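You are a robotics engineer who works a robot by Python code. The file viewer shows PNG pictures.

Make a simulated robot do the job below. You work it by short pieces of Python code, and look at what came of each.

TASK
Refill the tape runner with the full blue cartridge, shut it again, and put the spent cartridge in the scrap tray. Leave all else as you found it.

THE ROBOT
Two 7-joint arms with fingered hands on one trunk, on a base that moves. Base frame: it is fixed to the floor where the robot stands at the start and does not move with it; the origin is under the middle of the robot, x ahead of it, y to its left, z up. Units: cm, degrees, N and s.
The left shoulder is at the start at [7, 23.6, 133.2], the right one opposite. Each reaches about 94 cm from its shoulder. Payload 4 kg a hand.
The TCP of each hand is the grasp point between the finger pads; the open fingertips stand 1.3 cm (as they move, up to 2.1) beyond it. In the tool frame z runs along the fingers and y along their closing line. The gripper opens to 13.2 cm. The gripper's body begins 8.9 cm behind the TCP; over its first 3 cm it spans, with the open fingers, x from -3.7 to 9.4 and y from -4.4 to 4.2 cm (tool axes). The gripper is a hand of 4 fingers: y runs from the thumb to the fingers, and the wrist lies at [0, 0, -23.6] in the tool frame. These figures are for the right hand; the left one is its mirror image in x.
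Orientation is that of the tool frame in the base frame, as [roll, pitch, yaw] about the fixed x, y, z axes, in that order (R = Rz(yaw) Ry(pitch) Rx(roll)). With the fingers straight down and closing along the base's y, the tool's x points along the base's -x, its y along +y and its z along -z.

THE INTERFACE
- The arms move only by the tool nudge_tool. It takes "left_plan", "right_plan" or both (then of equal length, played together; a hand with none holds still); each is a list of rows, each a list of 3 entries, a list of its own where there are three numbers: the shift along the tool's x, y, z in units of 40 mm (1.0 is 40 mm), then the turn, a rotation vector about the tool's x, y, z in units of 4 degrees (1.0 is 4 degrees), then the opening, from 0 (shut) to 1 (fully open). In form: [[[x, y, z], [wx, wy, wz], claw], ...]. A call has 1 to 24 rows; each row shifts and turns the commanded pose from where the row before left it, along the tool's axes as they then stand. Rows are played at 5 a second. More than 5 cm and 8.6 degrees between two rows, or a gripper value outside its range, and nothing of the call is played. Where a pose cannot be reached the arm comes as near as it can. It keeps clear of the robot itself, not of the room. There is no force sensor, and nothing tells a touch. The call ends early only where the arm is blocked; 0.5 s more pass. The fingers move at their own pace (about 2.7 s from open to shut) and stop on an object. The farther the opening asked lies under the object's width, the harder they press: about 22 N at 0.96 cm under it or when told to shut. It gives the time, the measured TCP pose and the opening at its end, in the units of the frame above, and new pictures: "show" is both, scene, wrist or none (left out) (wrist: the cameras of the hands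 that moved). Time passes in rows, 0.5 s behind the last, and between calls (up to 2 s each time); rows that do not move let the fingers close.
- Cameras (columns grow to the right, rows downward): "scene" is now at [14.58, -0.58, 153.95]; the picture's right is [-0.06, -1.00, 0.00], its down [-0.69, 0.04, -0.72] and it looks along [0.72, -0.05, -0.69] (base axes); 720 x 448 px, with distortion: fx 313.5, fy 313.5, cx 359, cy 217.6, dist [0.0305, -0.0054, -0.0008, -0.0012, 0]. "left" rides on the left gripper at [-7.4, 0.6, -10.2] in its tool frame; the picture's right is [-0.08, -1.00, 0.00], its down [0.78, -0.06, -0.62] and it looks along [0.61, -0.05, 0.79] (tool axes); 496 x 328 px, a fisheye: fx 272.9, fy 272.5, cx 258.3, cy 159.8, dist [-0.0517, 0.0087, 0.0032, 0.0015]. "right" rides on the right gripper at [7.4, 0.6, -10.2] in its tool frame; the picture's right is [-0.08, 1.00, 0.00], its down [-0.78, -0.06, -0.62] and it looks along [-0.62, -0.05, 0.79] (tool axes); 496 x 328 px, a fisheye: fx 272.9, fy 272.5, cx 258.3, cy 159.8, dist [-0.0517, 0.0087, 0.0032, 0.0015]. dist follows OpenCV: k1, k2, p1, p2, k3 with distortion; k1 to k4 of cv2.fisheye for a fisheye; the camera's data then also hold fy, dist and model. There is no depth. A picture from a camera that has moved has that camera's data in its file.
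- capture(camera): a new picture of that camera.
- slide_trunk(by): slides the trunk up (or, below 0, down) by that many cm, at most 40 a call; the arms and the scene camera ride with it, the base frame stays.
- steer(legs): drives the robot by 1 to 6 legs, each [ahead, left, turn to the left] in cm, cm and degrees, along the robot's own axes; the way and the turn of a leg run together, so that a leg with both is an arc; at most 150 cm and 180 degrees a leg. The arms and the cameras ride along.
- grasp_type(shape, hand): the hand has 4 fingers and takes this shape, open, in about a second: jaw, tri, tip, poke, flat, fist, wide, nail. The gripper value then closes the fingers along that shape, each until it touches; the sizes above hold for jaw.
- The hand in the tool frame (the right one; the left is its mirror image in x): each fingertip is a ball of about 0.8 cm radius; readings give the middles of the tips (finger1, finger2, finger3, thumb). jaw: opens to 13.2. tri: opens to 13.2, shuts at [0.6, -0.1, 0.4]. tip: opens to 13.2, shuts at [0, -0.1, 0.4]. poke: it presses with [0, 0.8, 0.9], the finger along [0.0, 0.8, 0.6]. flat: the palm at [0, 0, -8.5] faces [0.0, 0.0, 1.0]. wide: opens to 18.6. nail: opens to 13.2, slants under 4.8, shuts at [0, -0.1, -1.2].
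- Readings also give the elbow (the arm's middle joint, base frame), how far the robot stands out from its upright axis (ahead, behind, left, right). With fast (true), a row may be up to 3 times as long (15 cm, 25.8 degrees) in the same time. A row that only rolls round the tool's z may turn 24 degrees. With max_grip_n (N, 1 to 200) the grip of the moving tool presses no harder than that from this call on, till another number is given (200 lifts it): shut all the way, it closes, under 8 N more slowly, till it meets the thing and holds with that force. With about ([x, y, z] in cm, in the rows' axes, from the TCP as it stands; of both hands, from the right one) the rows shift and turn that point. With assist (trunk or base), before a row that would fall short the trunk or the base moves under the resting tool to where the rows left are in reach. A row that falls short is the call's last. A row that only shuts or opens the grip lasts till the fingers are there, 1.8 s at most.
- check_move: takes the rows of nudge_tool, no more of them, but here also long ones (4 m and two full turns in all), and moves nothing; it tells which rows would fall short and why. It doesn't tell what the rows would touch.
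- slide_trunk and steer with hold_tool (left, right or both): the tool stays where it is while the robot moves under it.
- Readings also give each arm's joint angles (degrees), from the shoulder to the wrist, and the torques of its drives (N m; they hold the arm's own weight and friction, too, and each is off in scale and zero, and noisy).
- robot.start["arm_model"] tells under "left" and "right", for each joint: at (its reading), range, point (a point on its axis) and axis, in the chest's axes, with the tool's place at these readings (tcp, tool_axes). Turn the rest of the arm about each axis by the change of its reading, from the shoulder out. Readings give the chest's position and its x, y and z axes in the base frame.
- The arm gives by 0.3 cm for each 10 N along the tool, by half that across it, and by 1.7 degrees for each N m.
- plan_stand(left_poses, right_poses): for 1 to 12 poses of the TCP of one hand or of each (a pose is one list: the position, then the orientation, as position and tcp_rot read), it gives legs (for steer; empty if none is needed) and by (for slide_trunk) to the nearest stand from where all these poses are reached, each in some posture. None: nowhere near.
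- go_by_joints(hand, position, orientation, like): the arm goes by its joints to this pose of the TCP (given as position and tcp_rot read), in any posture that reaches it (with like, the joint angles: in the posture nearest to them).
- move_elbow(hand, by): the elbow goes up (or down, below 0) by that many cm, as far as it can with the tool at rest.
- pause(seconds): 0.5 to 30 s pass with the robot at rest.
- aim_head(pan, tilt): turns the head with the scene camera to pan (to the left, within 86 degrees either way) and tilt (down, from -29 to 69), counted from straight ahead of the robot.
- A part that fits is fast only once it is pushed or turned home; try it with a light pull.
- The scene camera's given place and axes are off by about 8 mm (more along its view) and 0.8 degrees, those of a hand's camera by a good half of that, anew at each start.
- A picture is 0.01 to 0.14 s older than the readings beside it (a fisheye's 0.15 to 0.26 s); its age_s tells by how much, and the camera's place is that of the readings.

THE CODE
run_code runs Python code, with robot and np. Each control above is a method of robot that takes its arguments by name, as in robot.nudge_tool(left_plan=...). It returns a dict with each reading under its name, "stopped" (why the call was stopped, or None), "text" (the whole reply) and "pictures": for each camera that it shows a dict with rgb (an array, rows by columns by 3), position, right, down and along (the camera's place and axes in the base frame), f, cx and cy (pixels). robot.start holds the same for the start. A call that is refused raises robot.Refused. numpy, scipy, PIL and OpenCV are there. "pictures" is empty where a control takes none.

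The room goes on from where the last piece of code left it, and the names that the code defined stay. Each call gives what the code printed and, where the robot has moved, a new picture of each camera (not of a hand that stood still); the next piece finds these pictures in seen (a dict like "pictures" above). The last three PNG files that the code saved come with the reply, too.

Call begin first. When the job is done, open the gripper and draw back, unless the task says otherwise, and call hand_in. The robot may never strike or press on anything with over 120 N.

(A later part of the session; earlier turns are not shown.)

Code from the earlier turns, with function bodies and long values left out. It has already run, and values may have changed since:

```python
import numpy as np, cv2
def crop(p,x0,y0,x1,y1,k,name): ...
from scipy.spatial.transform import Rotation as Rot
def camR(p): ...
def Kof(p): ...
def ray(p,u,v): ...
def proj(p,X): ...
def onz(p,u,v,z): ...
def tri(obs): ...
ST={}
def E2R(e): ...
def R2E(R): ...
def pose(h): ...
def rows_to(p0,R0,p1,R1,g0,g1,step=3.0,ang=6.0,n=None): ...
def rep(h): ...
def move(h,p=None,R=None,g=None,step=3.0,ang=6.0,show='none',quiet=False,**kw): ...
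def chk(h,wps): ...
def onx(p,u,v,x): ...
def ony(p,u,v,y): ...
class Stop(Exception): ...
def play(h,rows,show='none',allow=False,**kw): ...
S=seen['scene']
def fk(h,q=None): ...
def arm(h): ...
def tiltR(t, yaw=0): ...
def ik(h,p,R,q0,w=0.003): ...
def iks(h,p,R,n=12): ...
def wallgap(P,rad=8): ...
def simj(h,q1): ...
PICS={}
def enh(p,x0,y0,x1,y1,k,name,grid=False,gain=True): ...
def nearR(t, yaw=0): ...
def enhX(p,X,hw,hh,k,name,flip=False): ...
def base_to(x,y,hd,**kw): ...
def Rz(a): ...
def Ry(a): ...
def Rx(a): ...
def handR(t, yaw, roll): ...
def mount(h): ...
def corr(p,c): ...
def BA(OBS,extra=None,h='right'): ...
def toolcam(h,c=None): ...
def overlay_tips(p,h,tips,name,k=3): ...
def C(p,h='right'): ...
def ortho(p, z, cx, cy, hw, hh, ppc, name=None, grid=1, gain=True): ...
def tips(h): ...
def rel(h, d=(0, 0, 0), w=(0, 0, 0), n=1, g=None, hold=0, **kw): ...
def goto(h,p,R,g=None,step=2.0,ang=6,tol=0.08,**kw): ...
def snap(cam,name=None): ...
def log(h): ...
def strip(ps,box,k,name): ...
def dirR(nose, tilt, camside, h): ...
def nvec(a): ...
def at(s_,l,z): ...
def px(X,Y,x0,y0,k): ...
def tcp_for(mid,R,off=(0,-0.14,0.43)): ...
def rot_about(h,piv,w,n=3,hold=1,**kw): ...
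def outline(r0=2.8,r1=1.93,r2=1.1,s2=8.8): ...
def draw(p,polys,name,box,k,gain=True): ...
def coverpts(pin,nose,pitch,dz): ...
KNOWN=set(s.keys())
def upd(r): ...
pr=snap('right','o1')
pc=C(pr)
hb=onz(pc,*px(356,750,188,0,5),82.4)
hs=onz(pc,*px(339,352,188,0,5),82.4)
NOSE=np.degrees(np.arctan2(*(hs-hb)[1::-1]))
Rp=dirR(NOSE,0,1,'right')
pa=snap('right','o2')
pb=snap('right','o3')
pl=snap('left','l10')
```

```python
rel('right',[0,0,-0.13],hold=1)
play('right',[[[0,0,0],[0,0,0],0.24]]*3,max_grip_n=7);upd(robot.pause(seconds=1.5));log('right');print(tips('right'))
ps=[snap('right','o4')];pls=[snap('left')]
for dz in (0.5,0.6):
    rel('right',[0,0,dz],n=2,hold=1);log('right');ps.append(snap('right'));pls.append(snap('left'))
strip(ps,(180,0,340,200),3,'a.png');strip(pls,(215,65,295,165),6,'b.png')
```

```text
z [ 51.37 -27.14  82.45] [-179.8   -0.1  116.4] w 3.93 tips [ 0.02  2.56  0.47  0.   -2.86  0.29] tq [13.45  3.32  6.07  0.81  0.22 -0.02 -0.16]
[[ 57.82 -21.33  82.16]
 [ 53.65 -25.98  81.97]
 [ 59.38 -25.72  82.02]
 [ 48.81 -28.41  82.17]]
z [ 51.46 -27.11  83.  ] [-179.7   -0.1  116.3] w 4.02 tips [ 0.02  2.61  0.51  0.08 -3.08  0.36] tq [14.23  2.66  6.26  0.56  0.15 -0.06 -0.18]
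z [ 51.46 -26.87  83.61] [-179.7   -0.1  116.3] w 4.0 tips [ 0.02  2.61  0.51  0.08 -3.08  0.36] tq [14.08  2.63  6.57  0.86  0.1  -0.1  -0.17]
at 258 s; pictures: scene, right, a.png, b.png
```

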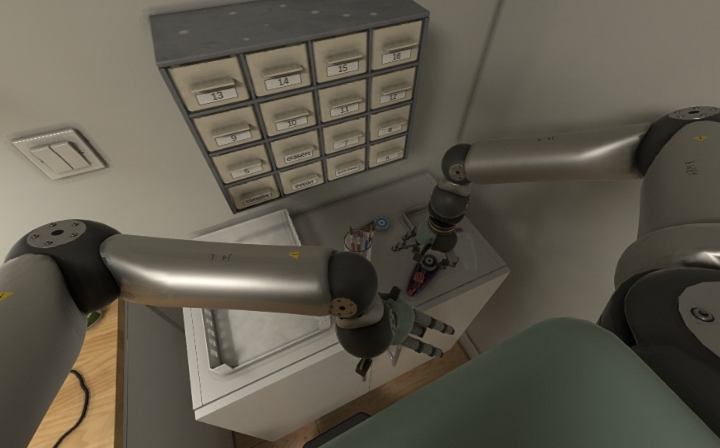

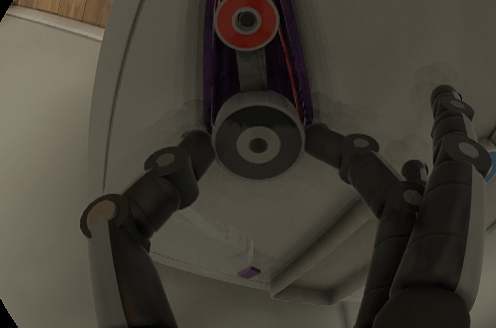

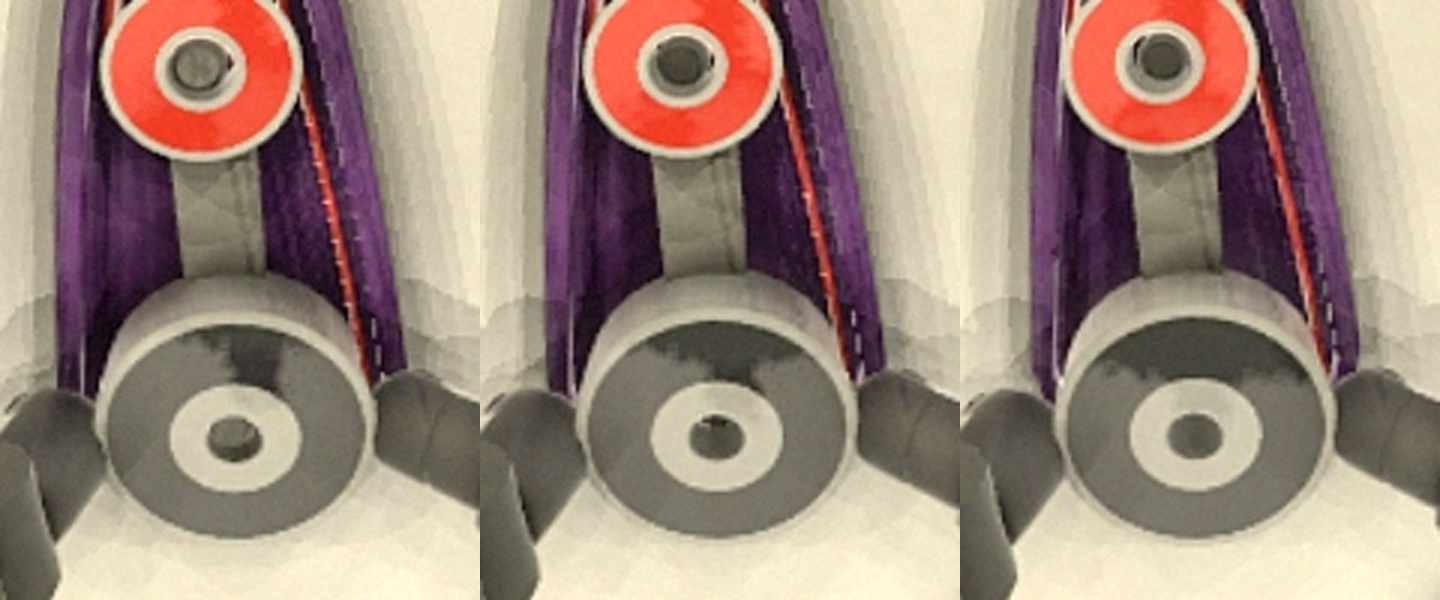

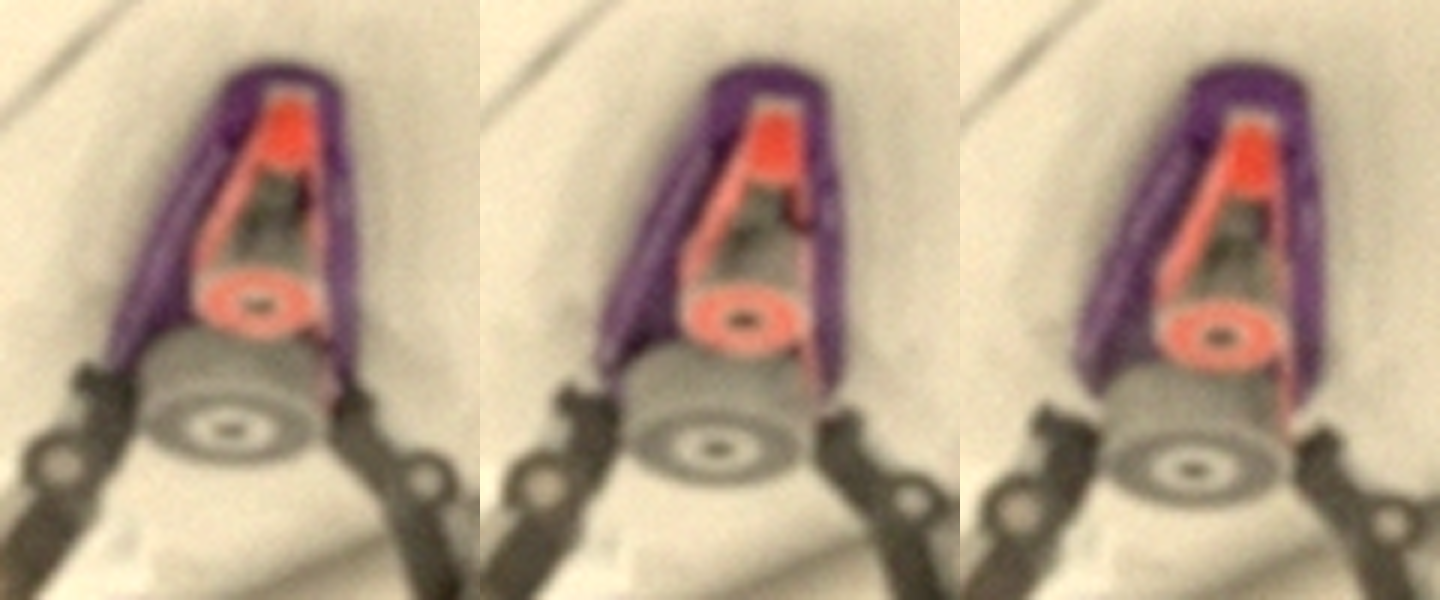

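```python
rel('right',[0,0,0.6],n=2,hold=1);log('right');pa=snap('right','o5')
rel('right',[0,0,3.0],n=3,hold=1);log('right');pb=snap('right','o6')
strip([pa,pb],(180,0,340,200),4,'a.png')
Rt_=dirR(85.5,0,1,'right')
chk('right',[([56,-32,88],dirR(100,0,1,'right')),([64.3,-41.5,87],Rt_),([64.3,-41.5,83],Rt_)])
move('right',[56,-32,88],dirR(100,0,1,'right'),step=1.5,ang=4);arm('right')
goto('right',[64.4,-41.5,86.5],Rt_,step=1.5,ang=4);arm('right');print(tips('right'))
pr=snap('right','t1');ortho(C(pr),82.45,65,-39,10,8,45,'b.png')
```

```text
z [ 51.5  -27.02  84.2 ] [-179.7   -0.1  116.3] w 3.87 tips [ 0.02  2.61  0.51  0.07 -3.05  0.42] tq [14.46  2.47  6.77  0.67  0.02 -0.03 -0.12]
z [ 51.45 -26.93  87.38] [-179.8   -0.1  116.3] w 3.87 tips [ 0.02  2.61  0.51  0.07 -3.05  0.42] tq [13.86  1.72  6.86  0.55  0.02 -0.15 -0.13]
every row is in reach
right fingertips at the last pose, as now bent (base frame): [[73.5, -39.9, 83.2], [66.9, -41.7, 82.4], [73.1, -44.5, 83.2], [61.3, -41.3, 82.5]]
right pos [ 55.88 -31.99  87.96] rot [179.9   0.  100.1] w 3.87 stop None t 261.7
right q [83.4, 66.9, -104.9, 97.4, -69.4, -5.4, 106.3] elbow [ 31.25 -42.31 129.72] j5 [ 55.75 -32.59 119.71] j6 [ 55.44 -31.93 111.88] wall gap 5.5
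right pos [ 64.52 -41.44  86.48] rot [179.8   0.   85.3] w 3.86 stop None t 264.5
right q [81.6, 54.2, -106.2, 60.3, -67.0, 6.7, 99.5] elbow [ 37.84 -38.33 128.47] j5 [ 64.   -40.54 118.18] j6 [ 64.13 -41.45 110.38] wall gap 9.9
[[ 73.8  -39.88  86.77]
 [ 67.12 -41.63  85.98]
 [ 73.31 -44.47  86.77]
 [ 61.49 -41.12  86.05]]
at 264 s; pictures: scene, right, a.png, b.png
```

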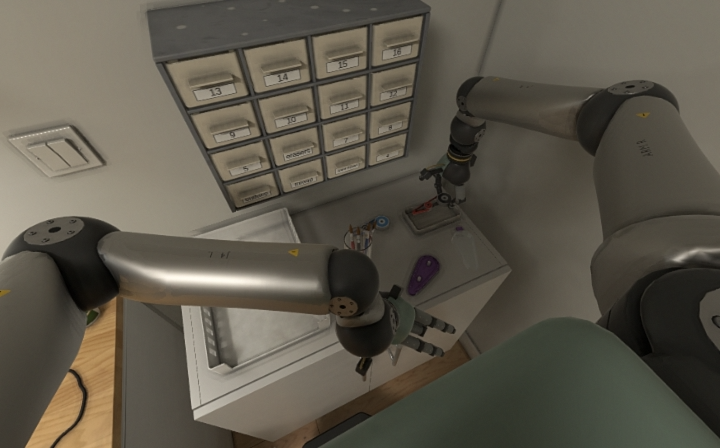

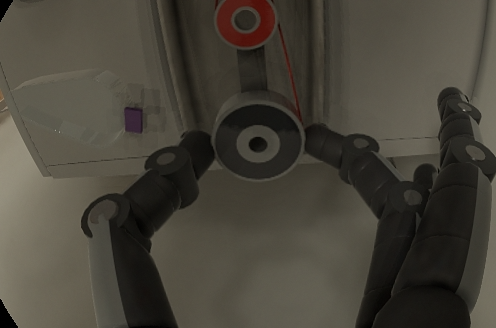

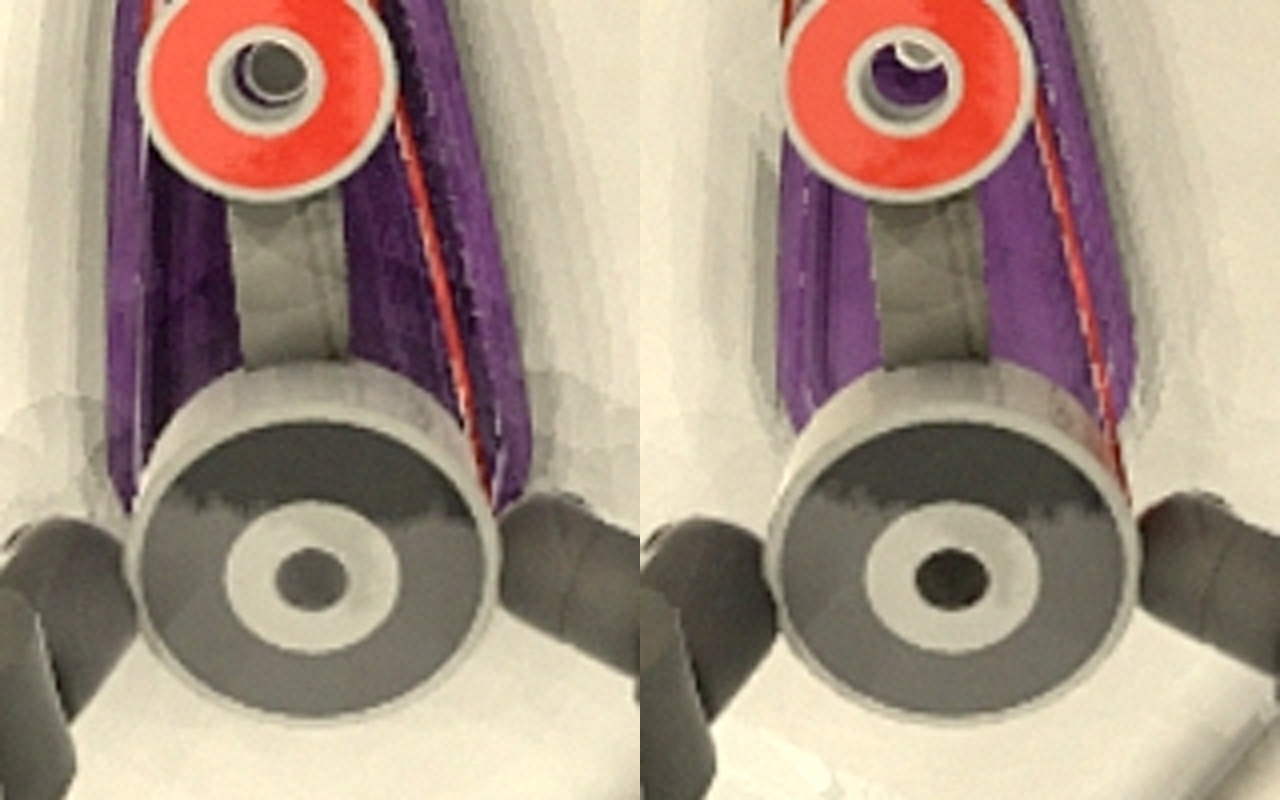

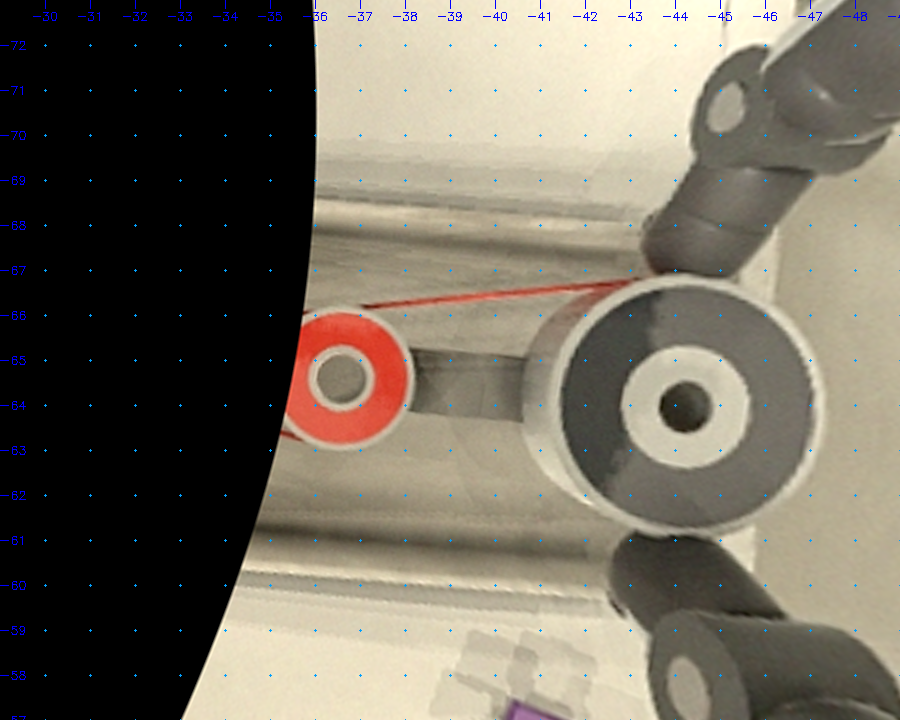

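```python
Rt2=dirR(85.5,4,1,'right')
goto('right',tcp_for([64.05,-41.65,84.2],Rt2,(0,-0.22,0.46)),Rt2,step=1.0);log('right')
goto('right',tcp_for([64.05,-41.65,82.45],Rt2,(0,-0.22,0.46)),Rt2,step=0.6);log('right');print(tips('right'))
pa=snap('right','t2');sc=snap('scene');enhX(sc,[64,-38,82],45,35,11,'b.png');enh(pa,110,0,410,240,4,'a.png')
```

```text
right pos [ 64.24 -41.74  84.59] rot [180.    4.3  85.5] w 3.86 stop None t 265.8
z [ 64.24 -41.74  84.59] [180.    4.3  85.5] w 3.86 tips [ 0.02  2.61  0.51  0.07 -3.05  0.42] tq [19.93  2.85  5.81 -1.    0.08 -0.15 -0.13]
right pos [ 64.3  -41.57  82.95] rot [179.8   3.7  85.6] w 3.86 stop None t 267.2
z [ 64.3  -41.57  82.95] [179.8   3.7  85.6] w 3.86 tips [ 0.02  2.61  0.51  0.07 -3.05  0.42] tq [19.83  3.35  5.48 -1.27  0.05 -0.19 -0.14]
[[ 73.57 -39.95  83.09]
 [ 66.9  -41.78  82.45]
 [ 73.11 -44.53  83.39]
 [ 61.26 -41.29  82.52]]
b.png origin 391 174 k 11
at 267 s; pictures: scene, right, b.png, a.png
```

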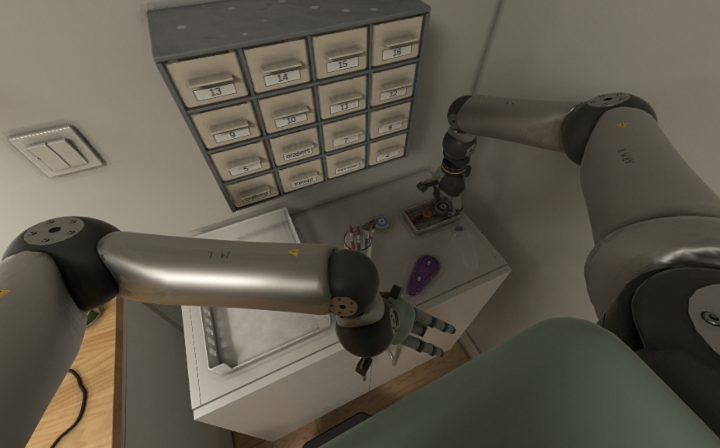

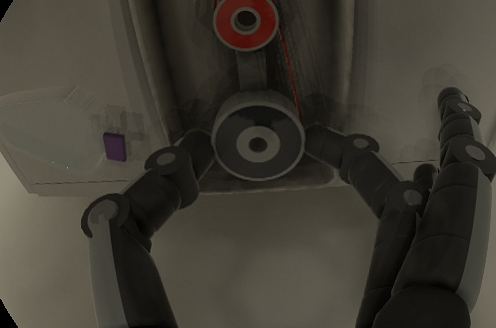

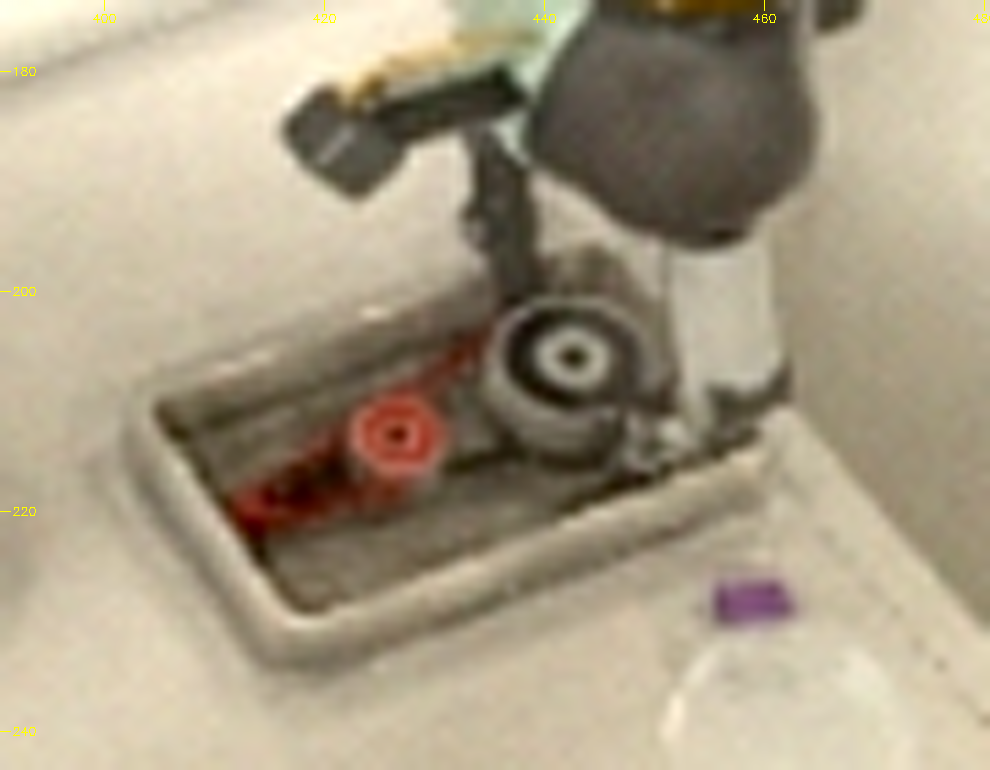

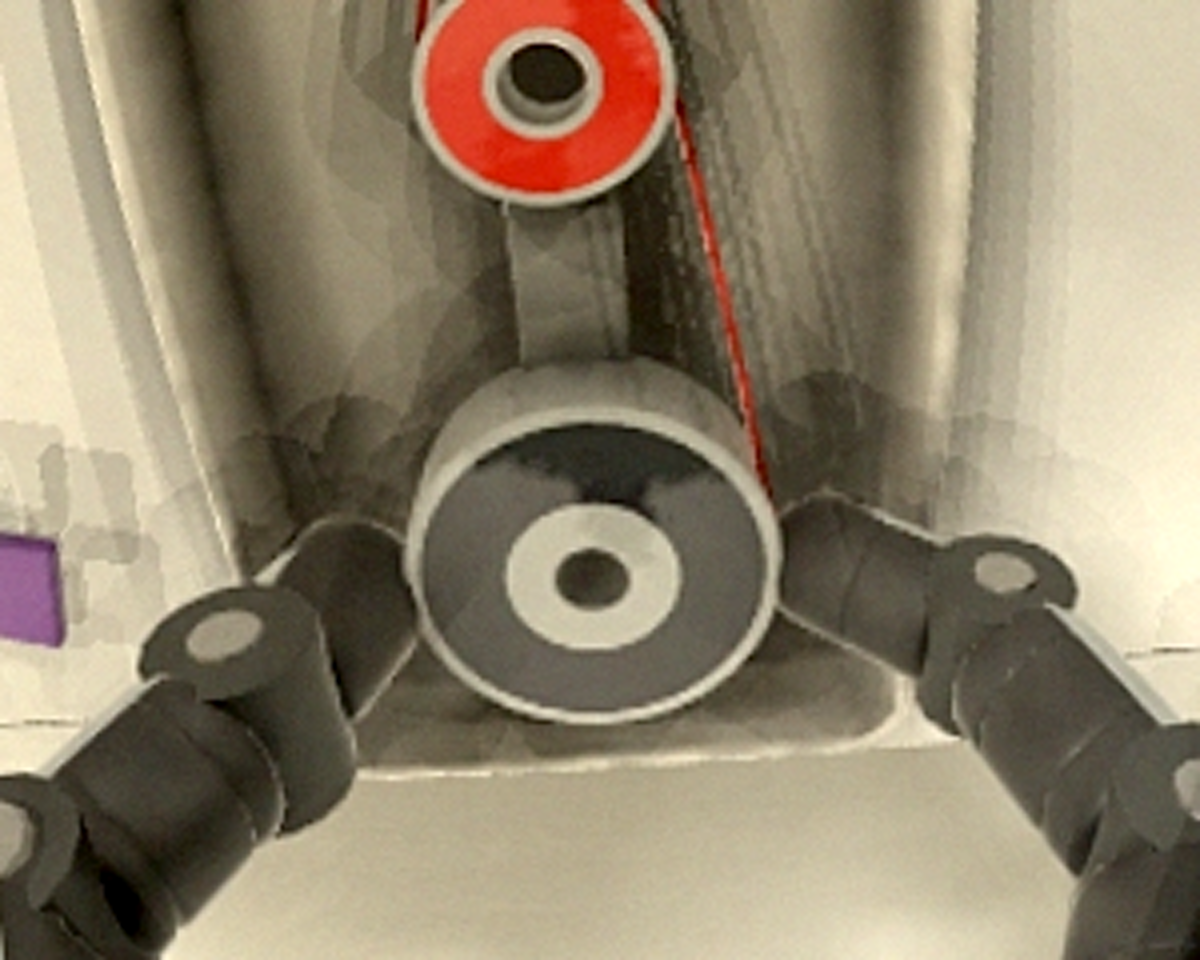

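```python
rel('right',[0,0,-0.3],n=2,hold=1);log('right')
play('right',[[[0,0,0],[0,0,0],0.335]]*4);upd(robot.pause(seconds=0.5));log('right')
rel('right',[0,0,3.5],n=4,hold=1);log('right')
goto('right',[63.5,-37,87.5],dirR(85.5,0,1,'right'),g=0.42);arm('right')
pr=snap('right','t3');ortho(C(pr),82,65,-38,10,8,45,'a.png')
```

```text
z [ 64.35 -41.54  82.66] [179.9   3.7  85.6] w 3.87 tips [ 0.02  2.61  0.51  0.07 -3.05  0.42] tq [19.6   2.86  5.42 -1.17  0.27 -0.2  -0.15]
z [ 64.32 -41.53  82.69] [179.8   3.7  85.6] w 4.43 tips [ 0.03  2.81  0.48  0.02 -3.24  0.3 ] tq [18.97  3.41  5.23 -1.04  0.1  -0.25 -0.14]
z [ 64.39 -41.6   86.09] [179.8   3.7  85.5] w 4.39 tips [ 0.05  2.97  0.47  0.   -3.17  0.4 ] tq [19.17  1.01  5.84 -1.15 -0.01 -0.06 -0.22]
right pos [ 63.51 -36.9   87.47] rot [-179.7    0.4   85.5] w 5.43 stop None t 272.9
right q [81.3, 56.3, -102.1, 71.6, -70.4, 1.0, 107.1] elbow [ 36.86 -39.04 128.71] j5 [ 63.32 -36.54 119.3 ] j6 [ 63.32 -36.73 111.44] wall gap 9.2
at 273 s; pictures: scene, right, a.png
```

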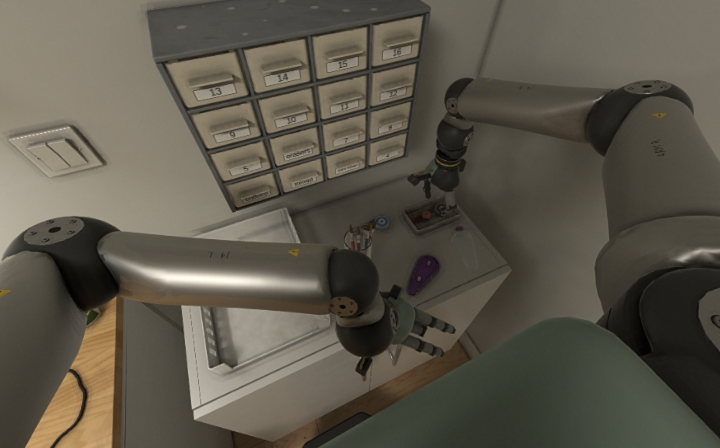

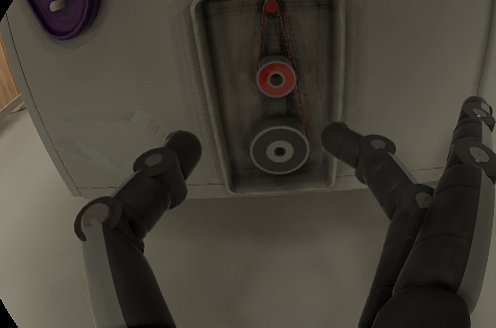

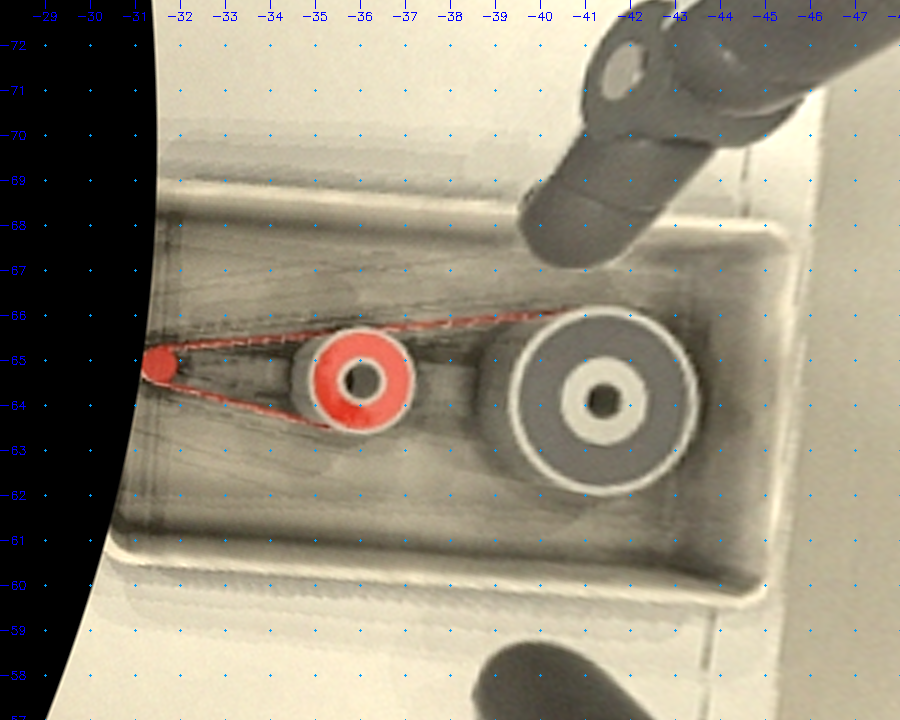

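```python
pl=snap('left','l11');sc=snap('scene','s3')
enh(pl,300,270,440,328,8,'a.png',True);enh(sc,360,110,440,180,10,'b.png',True)
enh(S,420,180,480,225,14,'c.png',True)
print(pl['position'],sc['position'])
```

```text
[35.33  0.76 98.5 ] [ 24.09   8.98 152.3 ]
at 273 s; pictures: a.png, b.png, c.png
```

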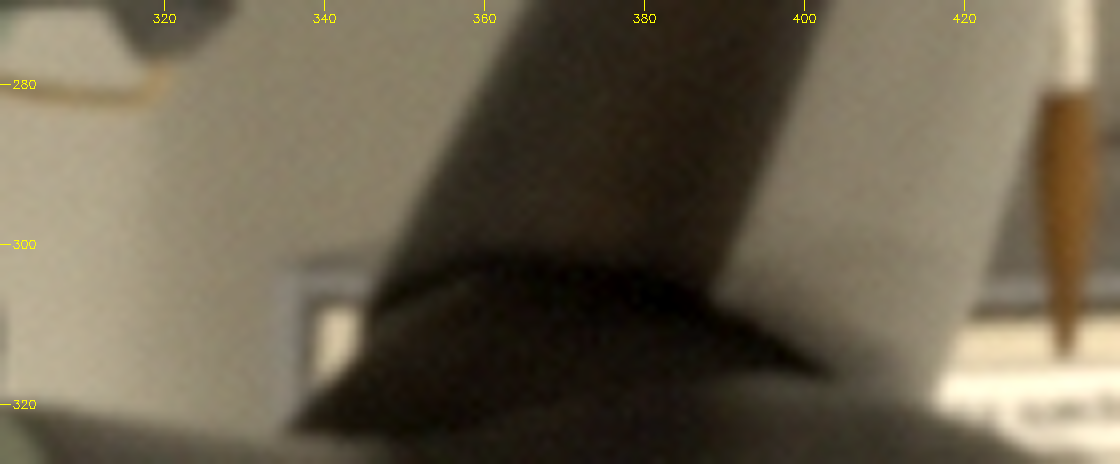

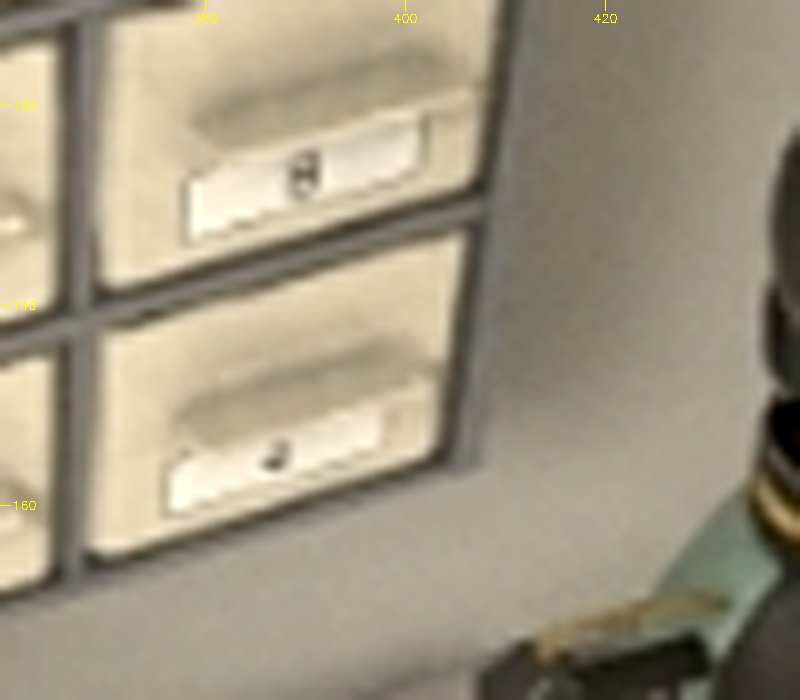

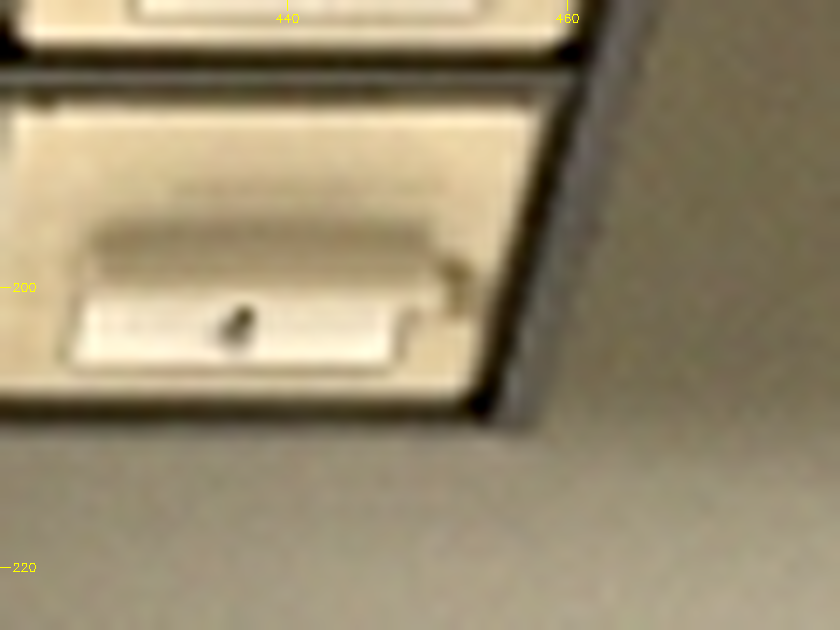

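```python
print(tri([(pl,334,303),(sc,407.3,156),(S,457.5,210)]))
Rb=dirR(86,-27,1,'right')
Rb=Rot.from_rotvec(np.radians(-2.5)*nvec(86)).as_matrix()@Rb
print(Rb)
tb=tcp_for([69.0,-23.4,81.15],Rb,(0,-0.22,0.46));print(tb)
for d in (0,8.9,13.8,23.6,31.4): print(d,tb-Rb[:,2]*d)
print('spare',[tb+Rb@np.array(v) for v in([-2.3,10.3,-1.2],[-2.3,8.2,0.3],[0,2.6,0.5],[0,-3.05,0.4])])
chk('right',[([64,-32,88],Rb),([68,-26,86],Rb),(tb,Rb)])
q,e=ik('right',tb,Rb,np.array(ST['right_joint angles']));print(q,e,fk('right',q)[0][3:5])
```

```text
(array([ 66.83, -26.95, 104.63]), [0.26, 0.25, 0.08])
[[ 0.04  1.    0.07]
 [ 0.89 -0.07  0.45]
 [ 0.45  0.04 -0.89]]
[ 69.19 -23.62  81.57]
0 [ 69.19 -23.62  81.57]
8.9 [ 68.56 -27.63  89.49]
13.8 [ 68.21 -29.83  93.85]
23.6 [ 67.52 -34.25 102.58]
31.4 [ 66.98 -37.76 109.52]
spare [array([ 79.27, -26.93,  82.04]), array([ 77.28, -26.11,  80.62]), array([ 71.81, -23.58,  81.24]), array([ 66.18, -23.23,  81.08])]
every row is in reach
right fingertips at the last pose, as now bent (base frame): [[79.1, -22.8, 84.2], [72.5, -23.7, 81.4], [79.0, -27.0, 82.2], [65.4, -23.3, 81.2]]
[ 69.03  43.61 -96.57  52.16 -56.51  26.64 101.42] 0.0023569937559672557 [[ 41.07 -33.78 122.58]
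 [ 66.49 -34.3  110.39]]
at 273 s; pictures: scene
```

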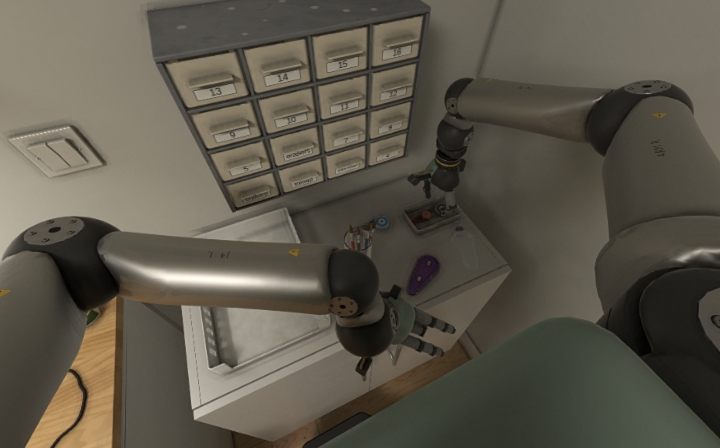

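```python
def RbF(nose,tilt=-28,lean=-2.5): return Rot.from_rotvec(np.radians(lean)*nvec(nose)).as_matrix()@dirR(nose,tilt,1,'right')
Rb=RbF(86)
move('right',[64,-33,88],Rb,step=1.5,ang=4);arm('right')
move('right',[68,-27,86],Rb,step=1.5);arm('right')
goto('right',[69.2,-24.2,84.3],Rb,step=1.0);arm('right');print(tips('right'))
pr=snap('right','b1');ortho(C(pr),81.5,69,-20,9,6,55,'a.png');sc=snap('scene');enhX(sc,[67,-30,100],80,90,5,'b.png')
```

```text
right pos [ 63.86 -33.19  88.19] rot [177.1 -28.1  87.4] w 5.43 stop None t 275.0
right q [74.8, 58.6, -97.3, 60.2, -63.9, 30.8, 94.0] elbow [ 35.13 -39.82 127.07] j5 [ 61.14 -43.81 116.97] j6 [ 61.76 -44.22 109.15] wall gap 8.3
right pos [ 68.16 -26.76  85.89] rot [177.3 -28.   87.4] w 5.43 stop None t 277.1
right q [72.1, 50.1, -94.7, 57.2, -61.3, 27.5, 99.2] elbow [ 38.83 -36.62 125.08] j5 [ 65.03 -37.86 114.75] j6 [ 65.99 -37.8  106.95] wall gap 11.7
right pos [ 69.29 -24.42  84.32] rot [177.1 -28.   87.5] w 5.43 stop None t 280.8
right q [71.4, 47.0, -96.1, 56.7, -58.2, 27.0, 102.3] elbow [ 40.01 -35.24 124.24] j5 [ 65.91 -35.22 113.12] j6 [ 67.05 -35.07 105.35] wall gap 13.2
[[ 79.26 -23.64  86.85]
 [ 72.87 -24.44  84.1 ]
 [ 79.23 -27.76  84.76]
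 [ 65.6  -24.01  83.8 ]]
b.png origin 336 76 k 5
at 281 s; pictures: scene, right, a.png, b.png
```

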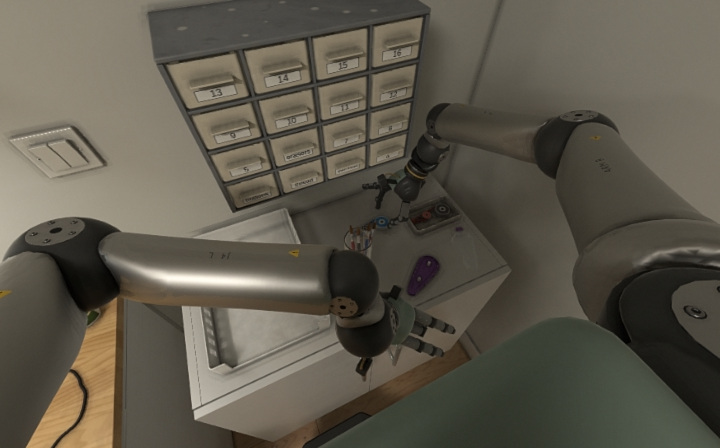

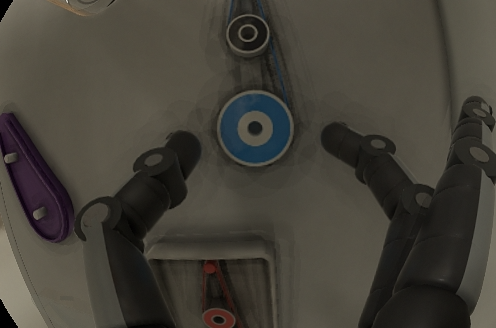

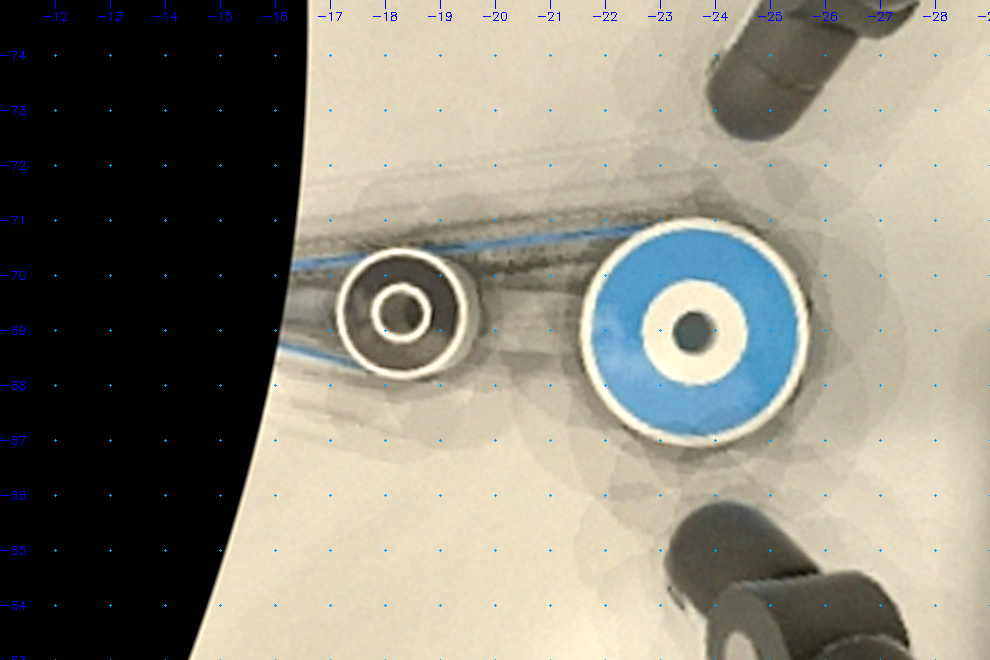

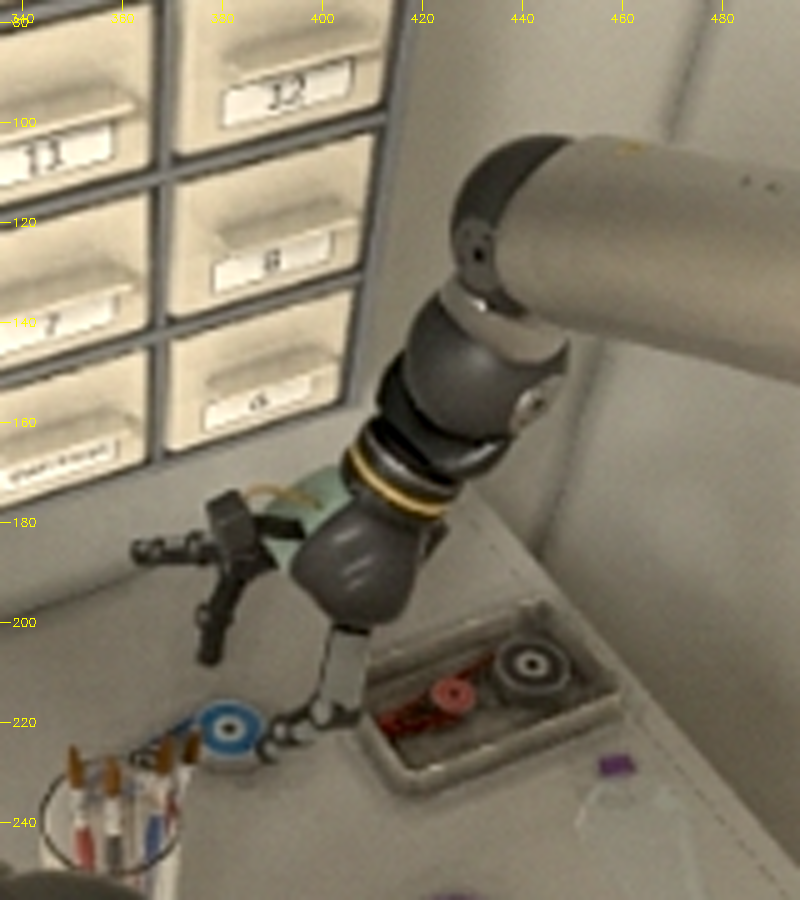

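```python
Rb=RbF(86.3,-28,-1.2);OFF=(0.02,-0.2,0.42)
goto('right',tcp_for([68.97,-23.62,82.0],Rb,OFF),Rb,step=0.8);log('right')
goto('right',tcp_for([68.97,-23.62,81.25],Rb,OFF),Rb,step=0.4);log('right');print(tips('right'))
pr=snap('right','b2');enh(pr,170,0,350,220,4,'a.png',True)
ortho(C(pr),81.5,69,-20,9,6,55,'b.png')
```

```text
right pos [ 69.17 -23.8   82.35] rot [178.7 -28.3  87.3] w 5.43 stop None t 284.0
z [ 69.17 -23.8   82.35] [178.7 -28.3  87.3] w 5.43 tips [ 0.02  3.56  0.44 -0.03 -3.73  0.39] tq [21.51  3.25  5.37 -0.56  0.29  0.4  -0.2 ]
right pos [ 69.04 -23.8   81.69] rot [178.7 -27.6  86.7] w 5.49 stop None t 285.3
z [ 69.04 -23.8   81.69] [178.7 -27.6  86.7] w 5.49 tips [ 0.02  3.56  0.44 -0.03 -3.73  0.39] tq [20.95  3.51  5.52 -0.43  0.54  0.29 -0.18]
[[ 79.07 -23.02  83.97]
 [ 72.61 -23.82  81.38]
 [ 78.98 -27.15  81.9 ]
 [ 65.34 -23.39  81.26]]
at 285 s; pictures: scene, right, a.png, b.png
```

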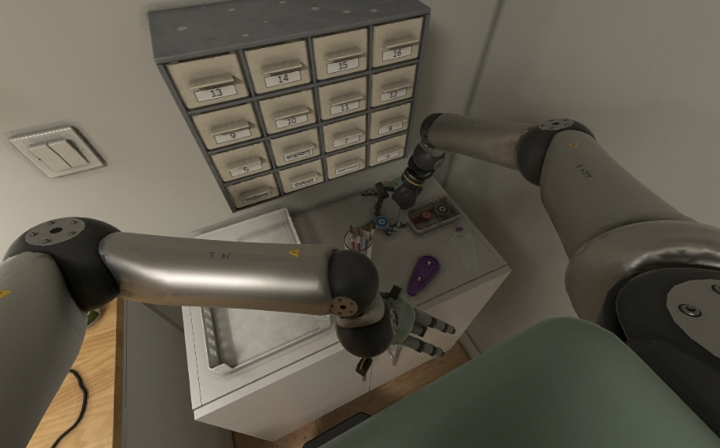

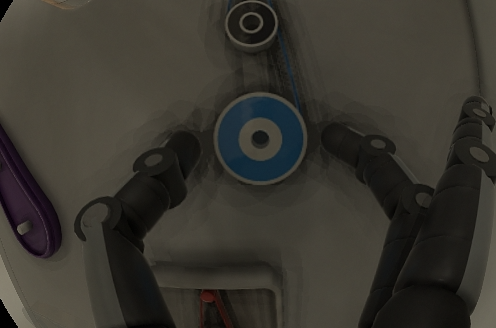

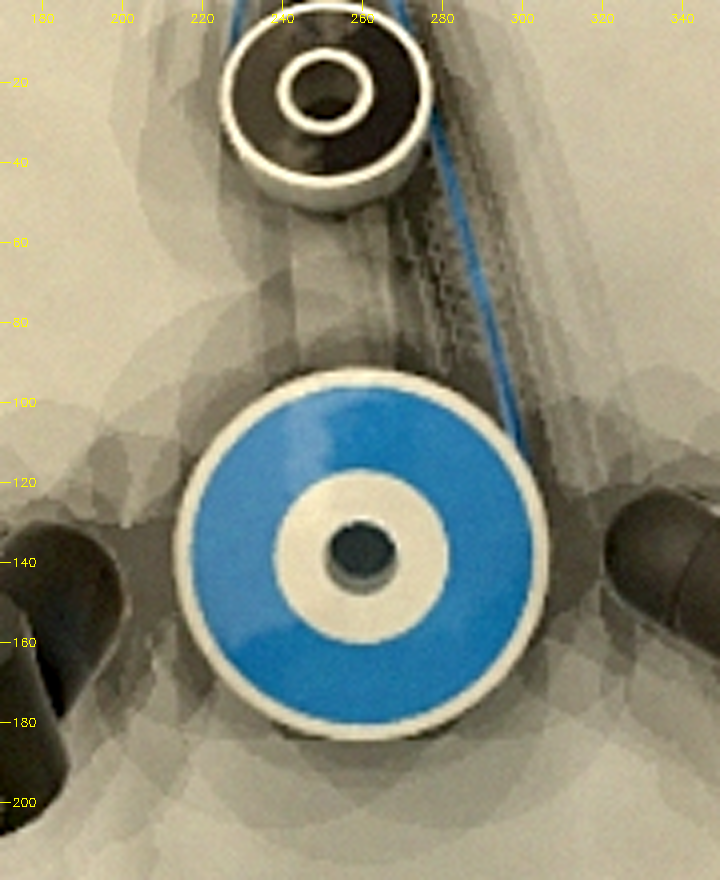

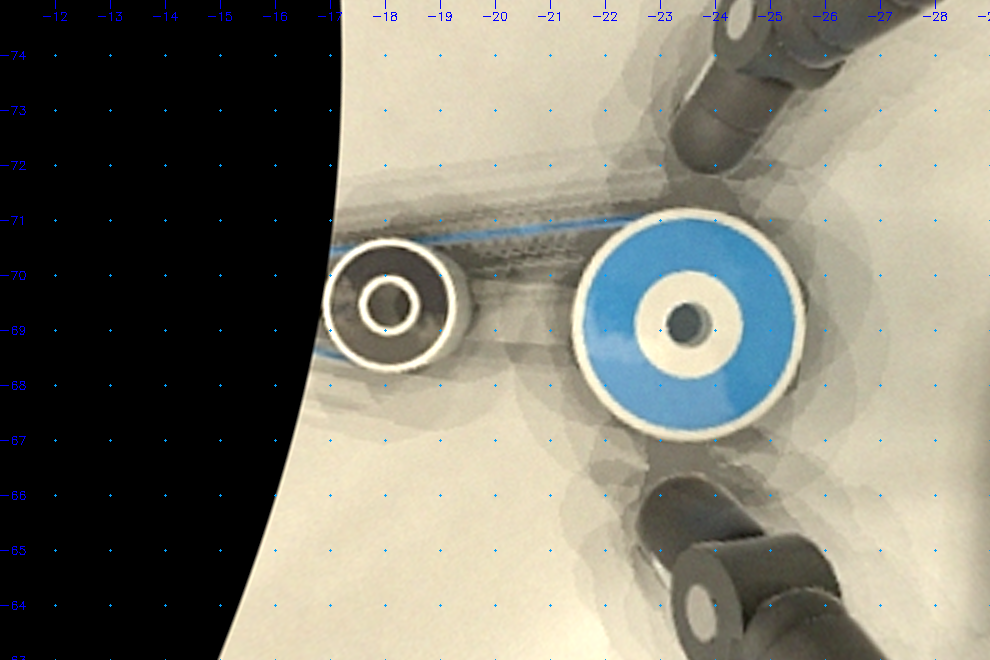

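```python
rel('right',[0.1,0.07,-0.15],hold=1);log('right')
play('right',[[[0,0,0],[0,0,0],0.25]]*3,max_grip_n=8);upd(robot.pause(seconds=1.5));log('right');print(tips('right'))
pa=snap('right','b3')
rel('right',[0,-0.3,1.5],n=3,hold=2);log('right')
pb=snap('right','b4');strip([pa,pb],(170,0,350,220),4,'a.png')
```

```text
z [ 69.04 -23.76  81.58] [178.8 -27.8  86.7] w 5.56 tips [ 0.02  3.56  0.44 -0.14 -3.77  0.42] tq [20.22  2.15  4.74 -0.74  0.55  0.3  -0.29]
z [ 69.23 -23.79  81.56] [178.2 -27.7  86.8] w 3.76 tips [ 0.01  2.52  0.55 -0.02 -2.87  0.29] tq [19.19  3.22  4.34 -0.68 -0.06  0.05 -0.11]
[[ 77.15 -22.1   82.49]
 [ 71.77 -23.7   81.15]
 [ 77.51 -26.4   80.64]
 [ 66.38 -23.47  81.21]]
z [ 69.17 -23.89  82.81] [178.7 -27.7  86.7] w 3.73 tips [ 0.04  2.62  0.55 -0.01 -2.9   0.36] tq [21.47  3.75  5.82 -0.47  0.34  0.42 -0.21]
at 291 s; pictures: scene, right, a.png
```

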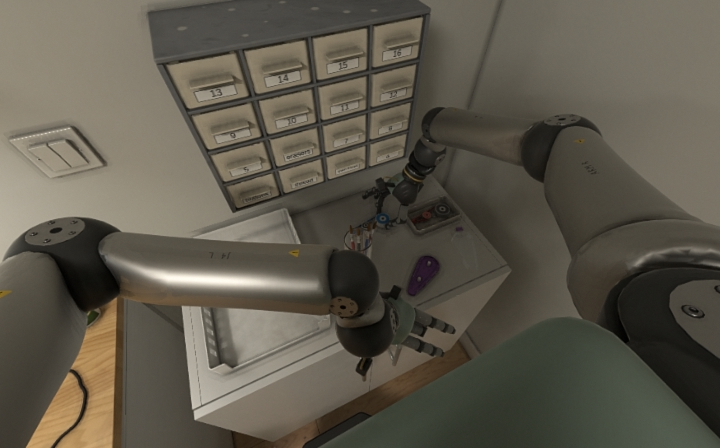

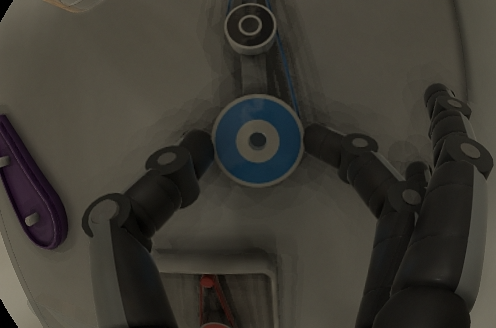

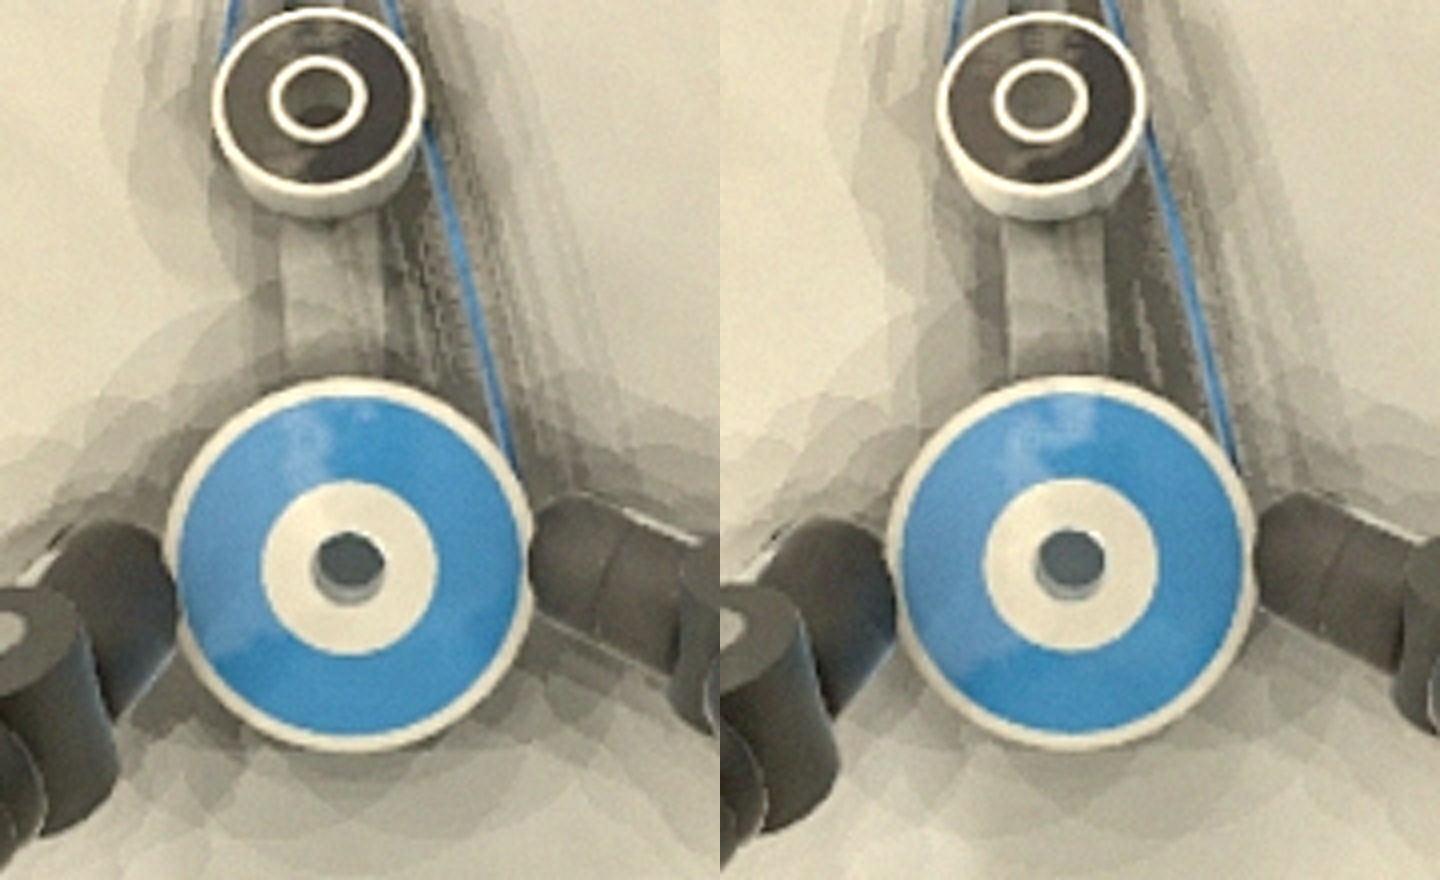

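```python
pg=PICS['b3'];Pg,Rg_=pg['tcp'];pc=C(pg)
hb=onz(pc,*px(349,568,170,0,4),81.55);hs=onz(pc,*px(318,99,170,0,4),81.55);print(hb,hs,np.linalg.norm(hs-hb),np.degrees(np.arctan2(*(hs-hb)[1::-1])))
move('right',[68,-29,86],Rb,step=1.2);arm('right')
move('right',[58,-31,87],RbF(98,-28,-1.2),step=1.5,ang=4);arm('right')
Ri=RbF(116.3,-28,-1.2)
chk('right',[(tcp_for(at(0,3.6,85),Ri,OFF),Ri),(tcp_for(at(0,0,82),Ri,OFF),Ri)])
goto('right',tcp_for(at(0,3.8,85),Ri,OFF),Ri,step=1.2,ang=4);arm('right')
pr=snap('right','i1');enh(pr,130,0,350,220,5,'a.png',True)
```

```text
[ 69.1  -23.53  81.55] [ 69.5  -18.14  81.55] 5.401116938577433 85.74682266200392
right pos [ 67.92 -29.1   86.07] rot [178.7 -27.7  86.7] w 3.73 stop None t 292.3
right q [74.2, 48.5, -98.3, 51.1, -63.6, 31.6, 95.7] elbow [ 39.71 -35.94 125.48] j5 [ 65.69 -39.47 115.12] j6 [ 66.26 -40.02 107.31] wall gap 12.5
right pos [ 57.87 -31.11  87.11] rot [178.7 -28.3  99. ] w 3.73 stop None t 294.3
right q [75.7, 63.0, -100.9, 71.1, -65.5, 29.5, 87.0] elbow [ 32.98 -41.38 127.54] j5 [ 58.7  -42.25 116.03] j6 [ 58.72 -42.42 108.18] wall gap 6.6
every row is in reach
right fingertips at the last pose, as now bent (base frame): [[58.8, -21.5, 83.7], [54.0, -25.7, 81.8], [60.6, -25.1, 81.5], [49.0, -28.3, 81.8]]
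right pos [ 55.02 -25.34  85.28] rot [178.5 -28.1 117. ] w 3.73 stop None t 297.5
right q [77.1, 59.1, -105.7, 78.6, -65.9, 26.3, 79.3] elbow [ 35.01 -40.01 127.12] j5 [ 59.63 -35.56 114.13] j6 [ 59.12 -35.51 106.29] wall gap 8.1
at 298 s; pictures: scene, right, a.png
```

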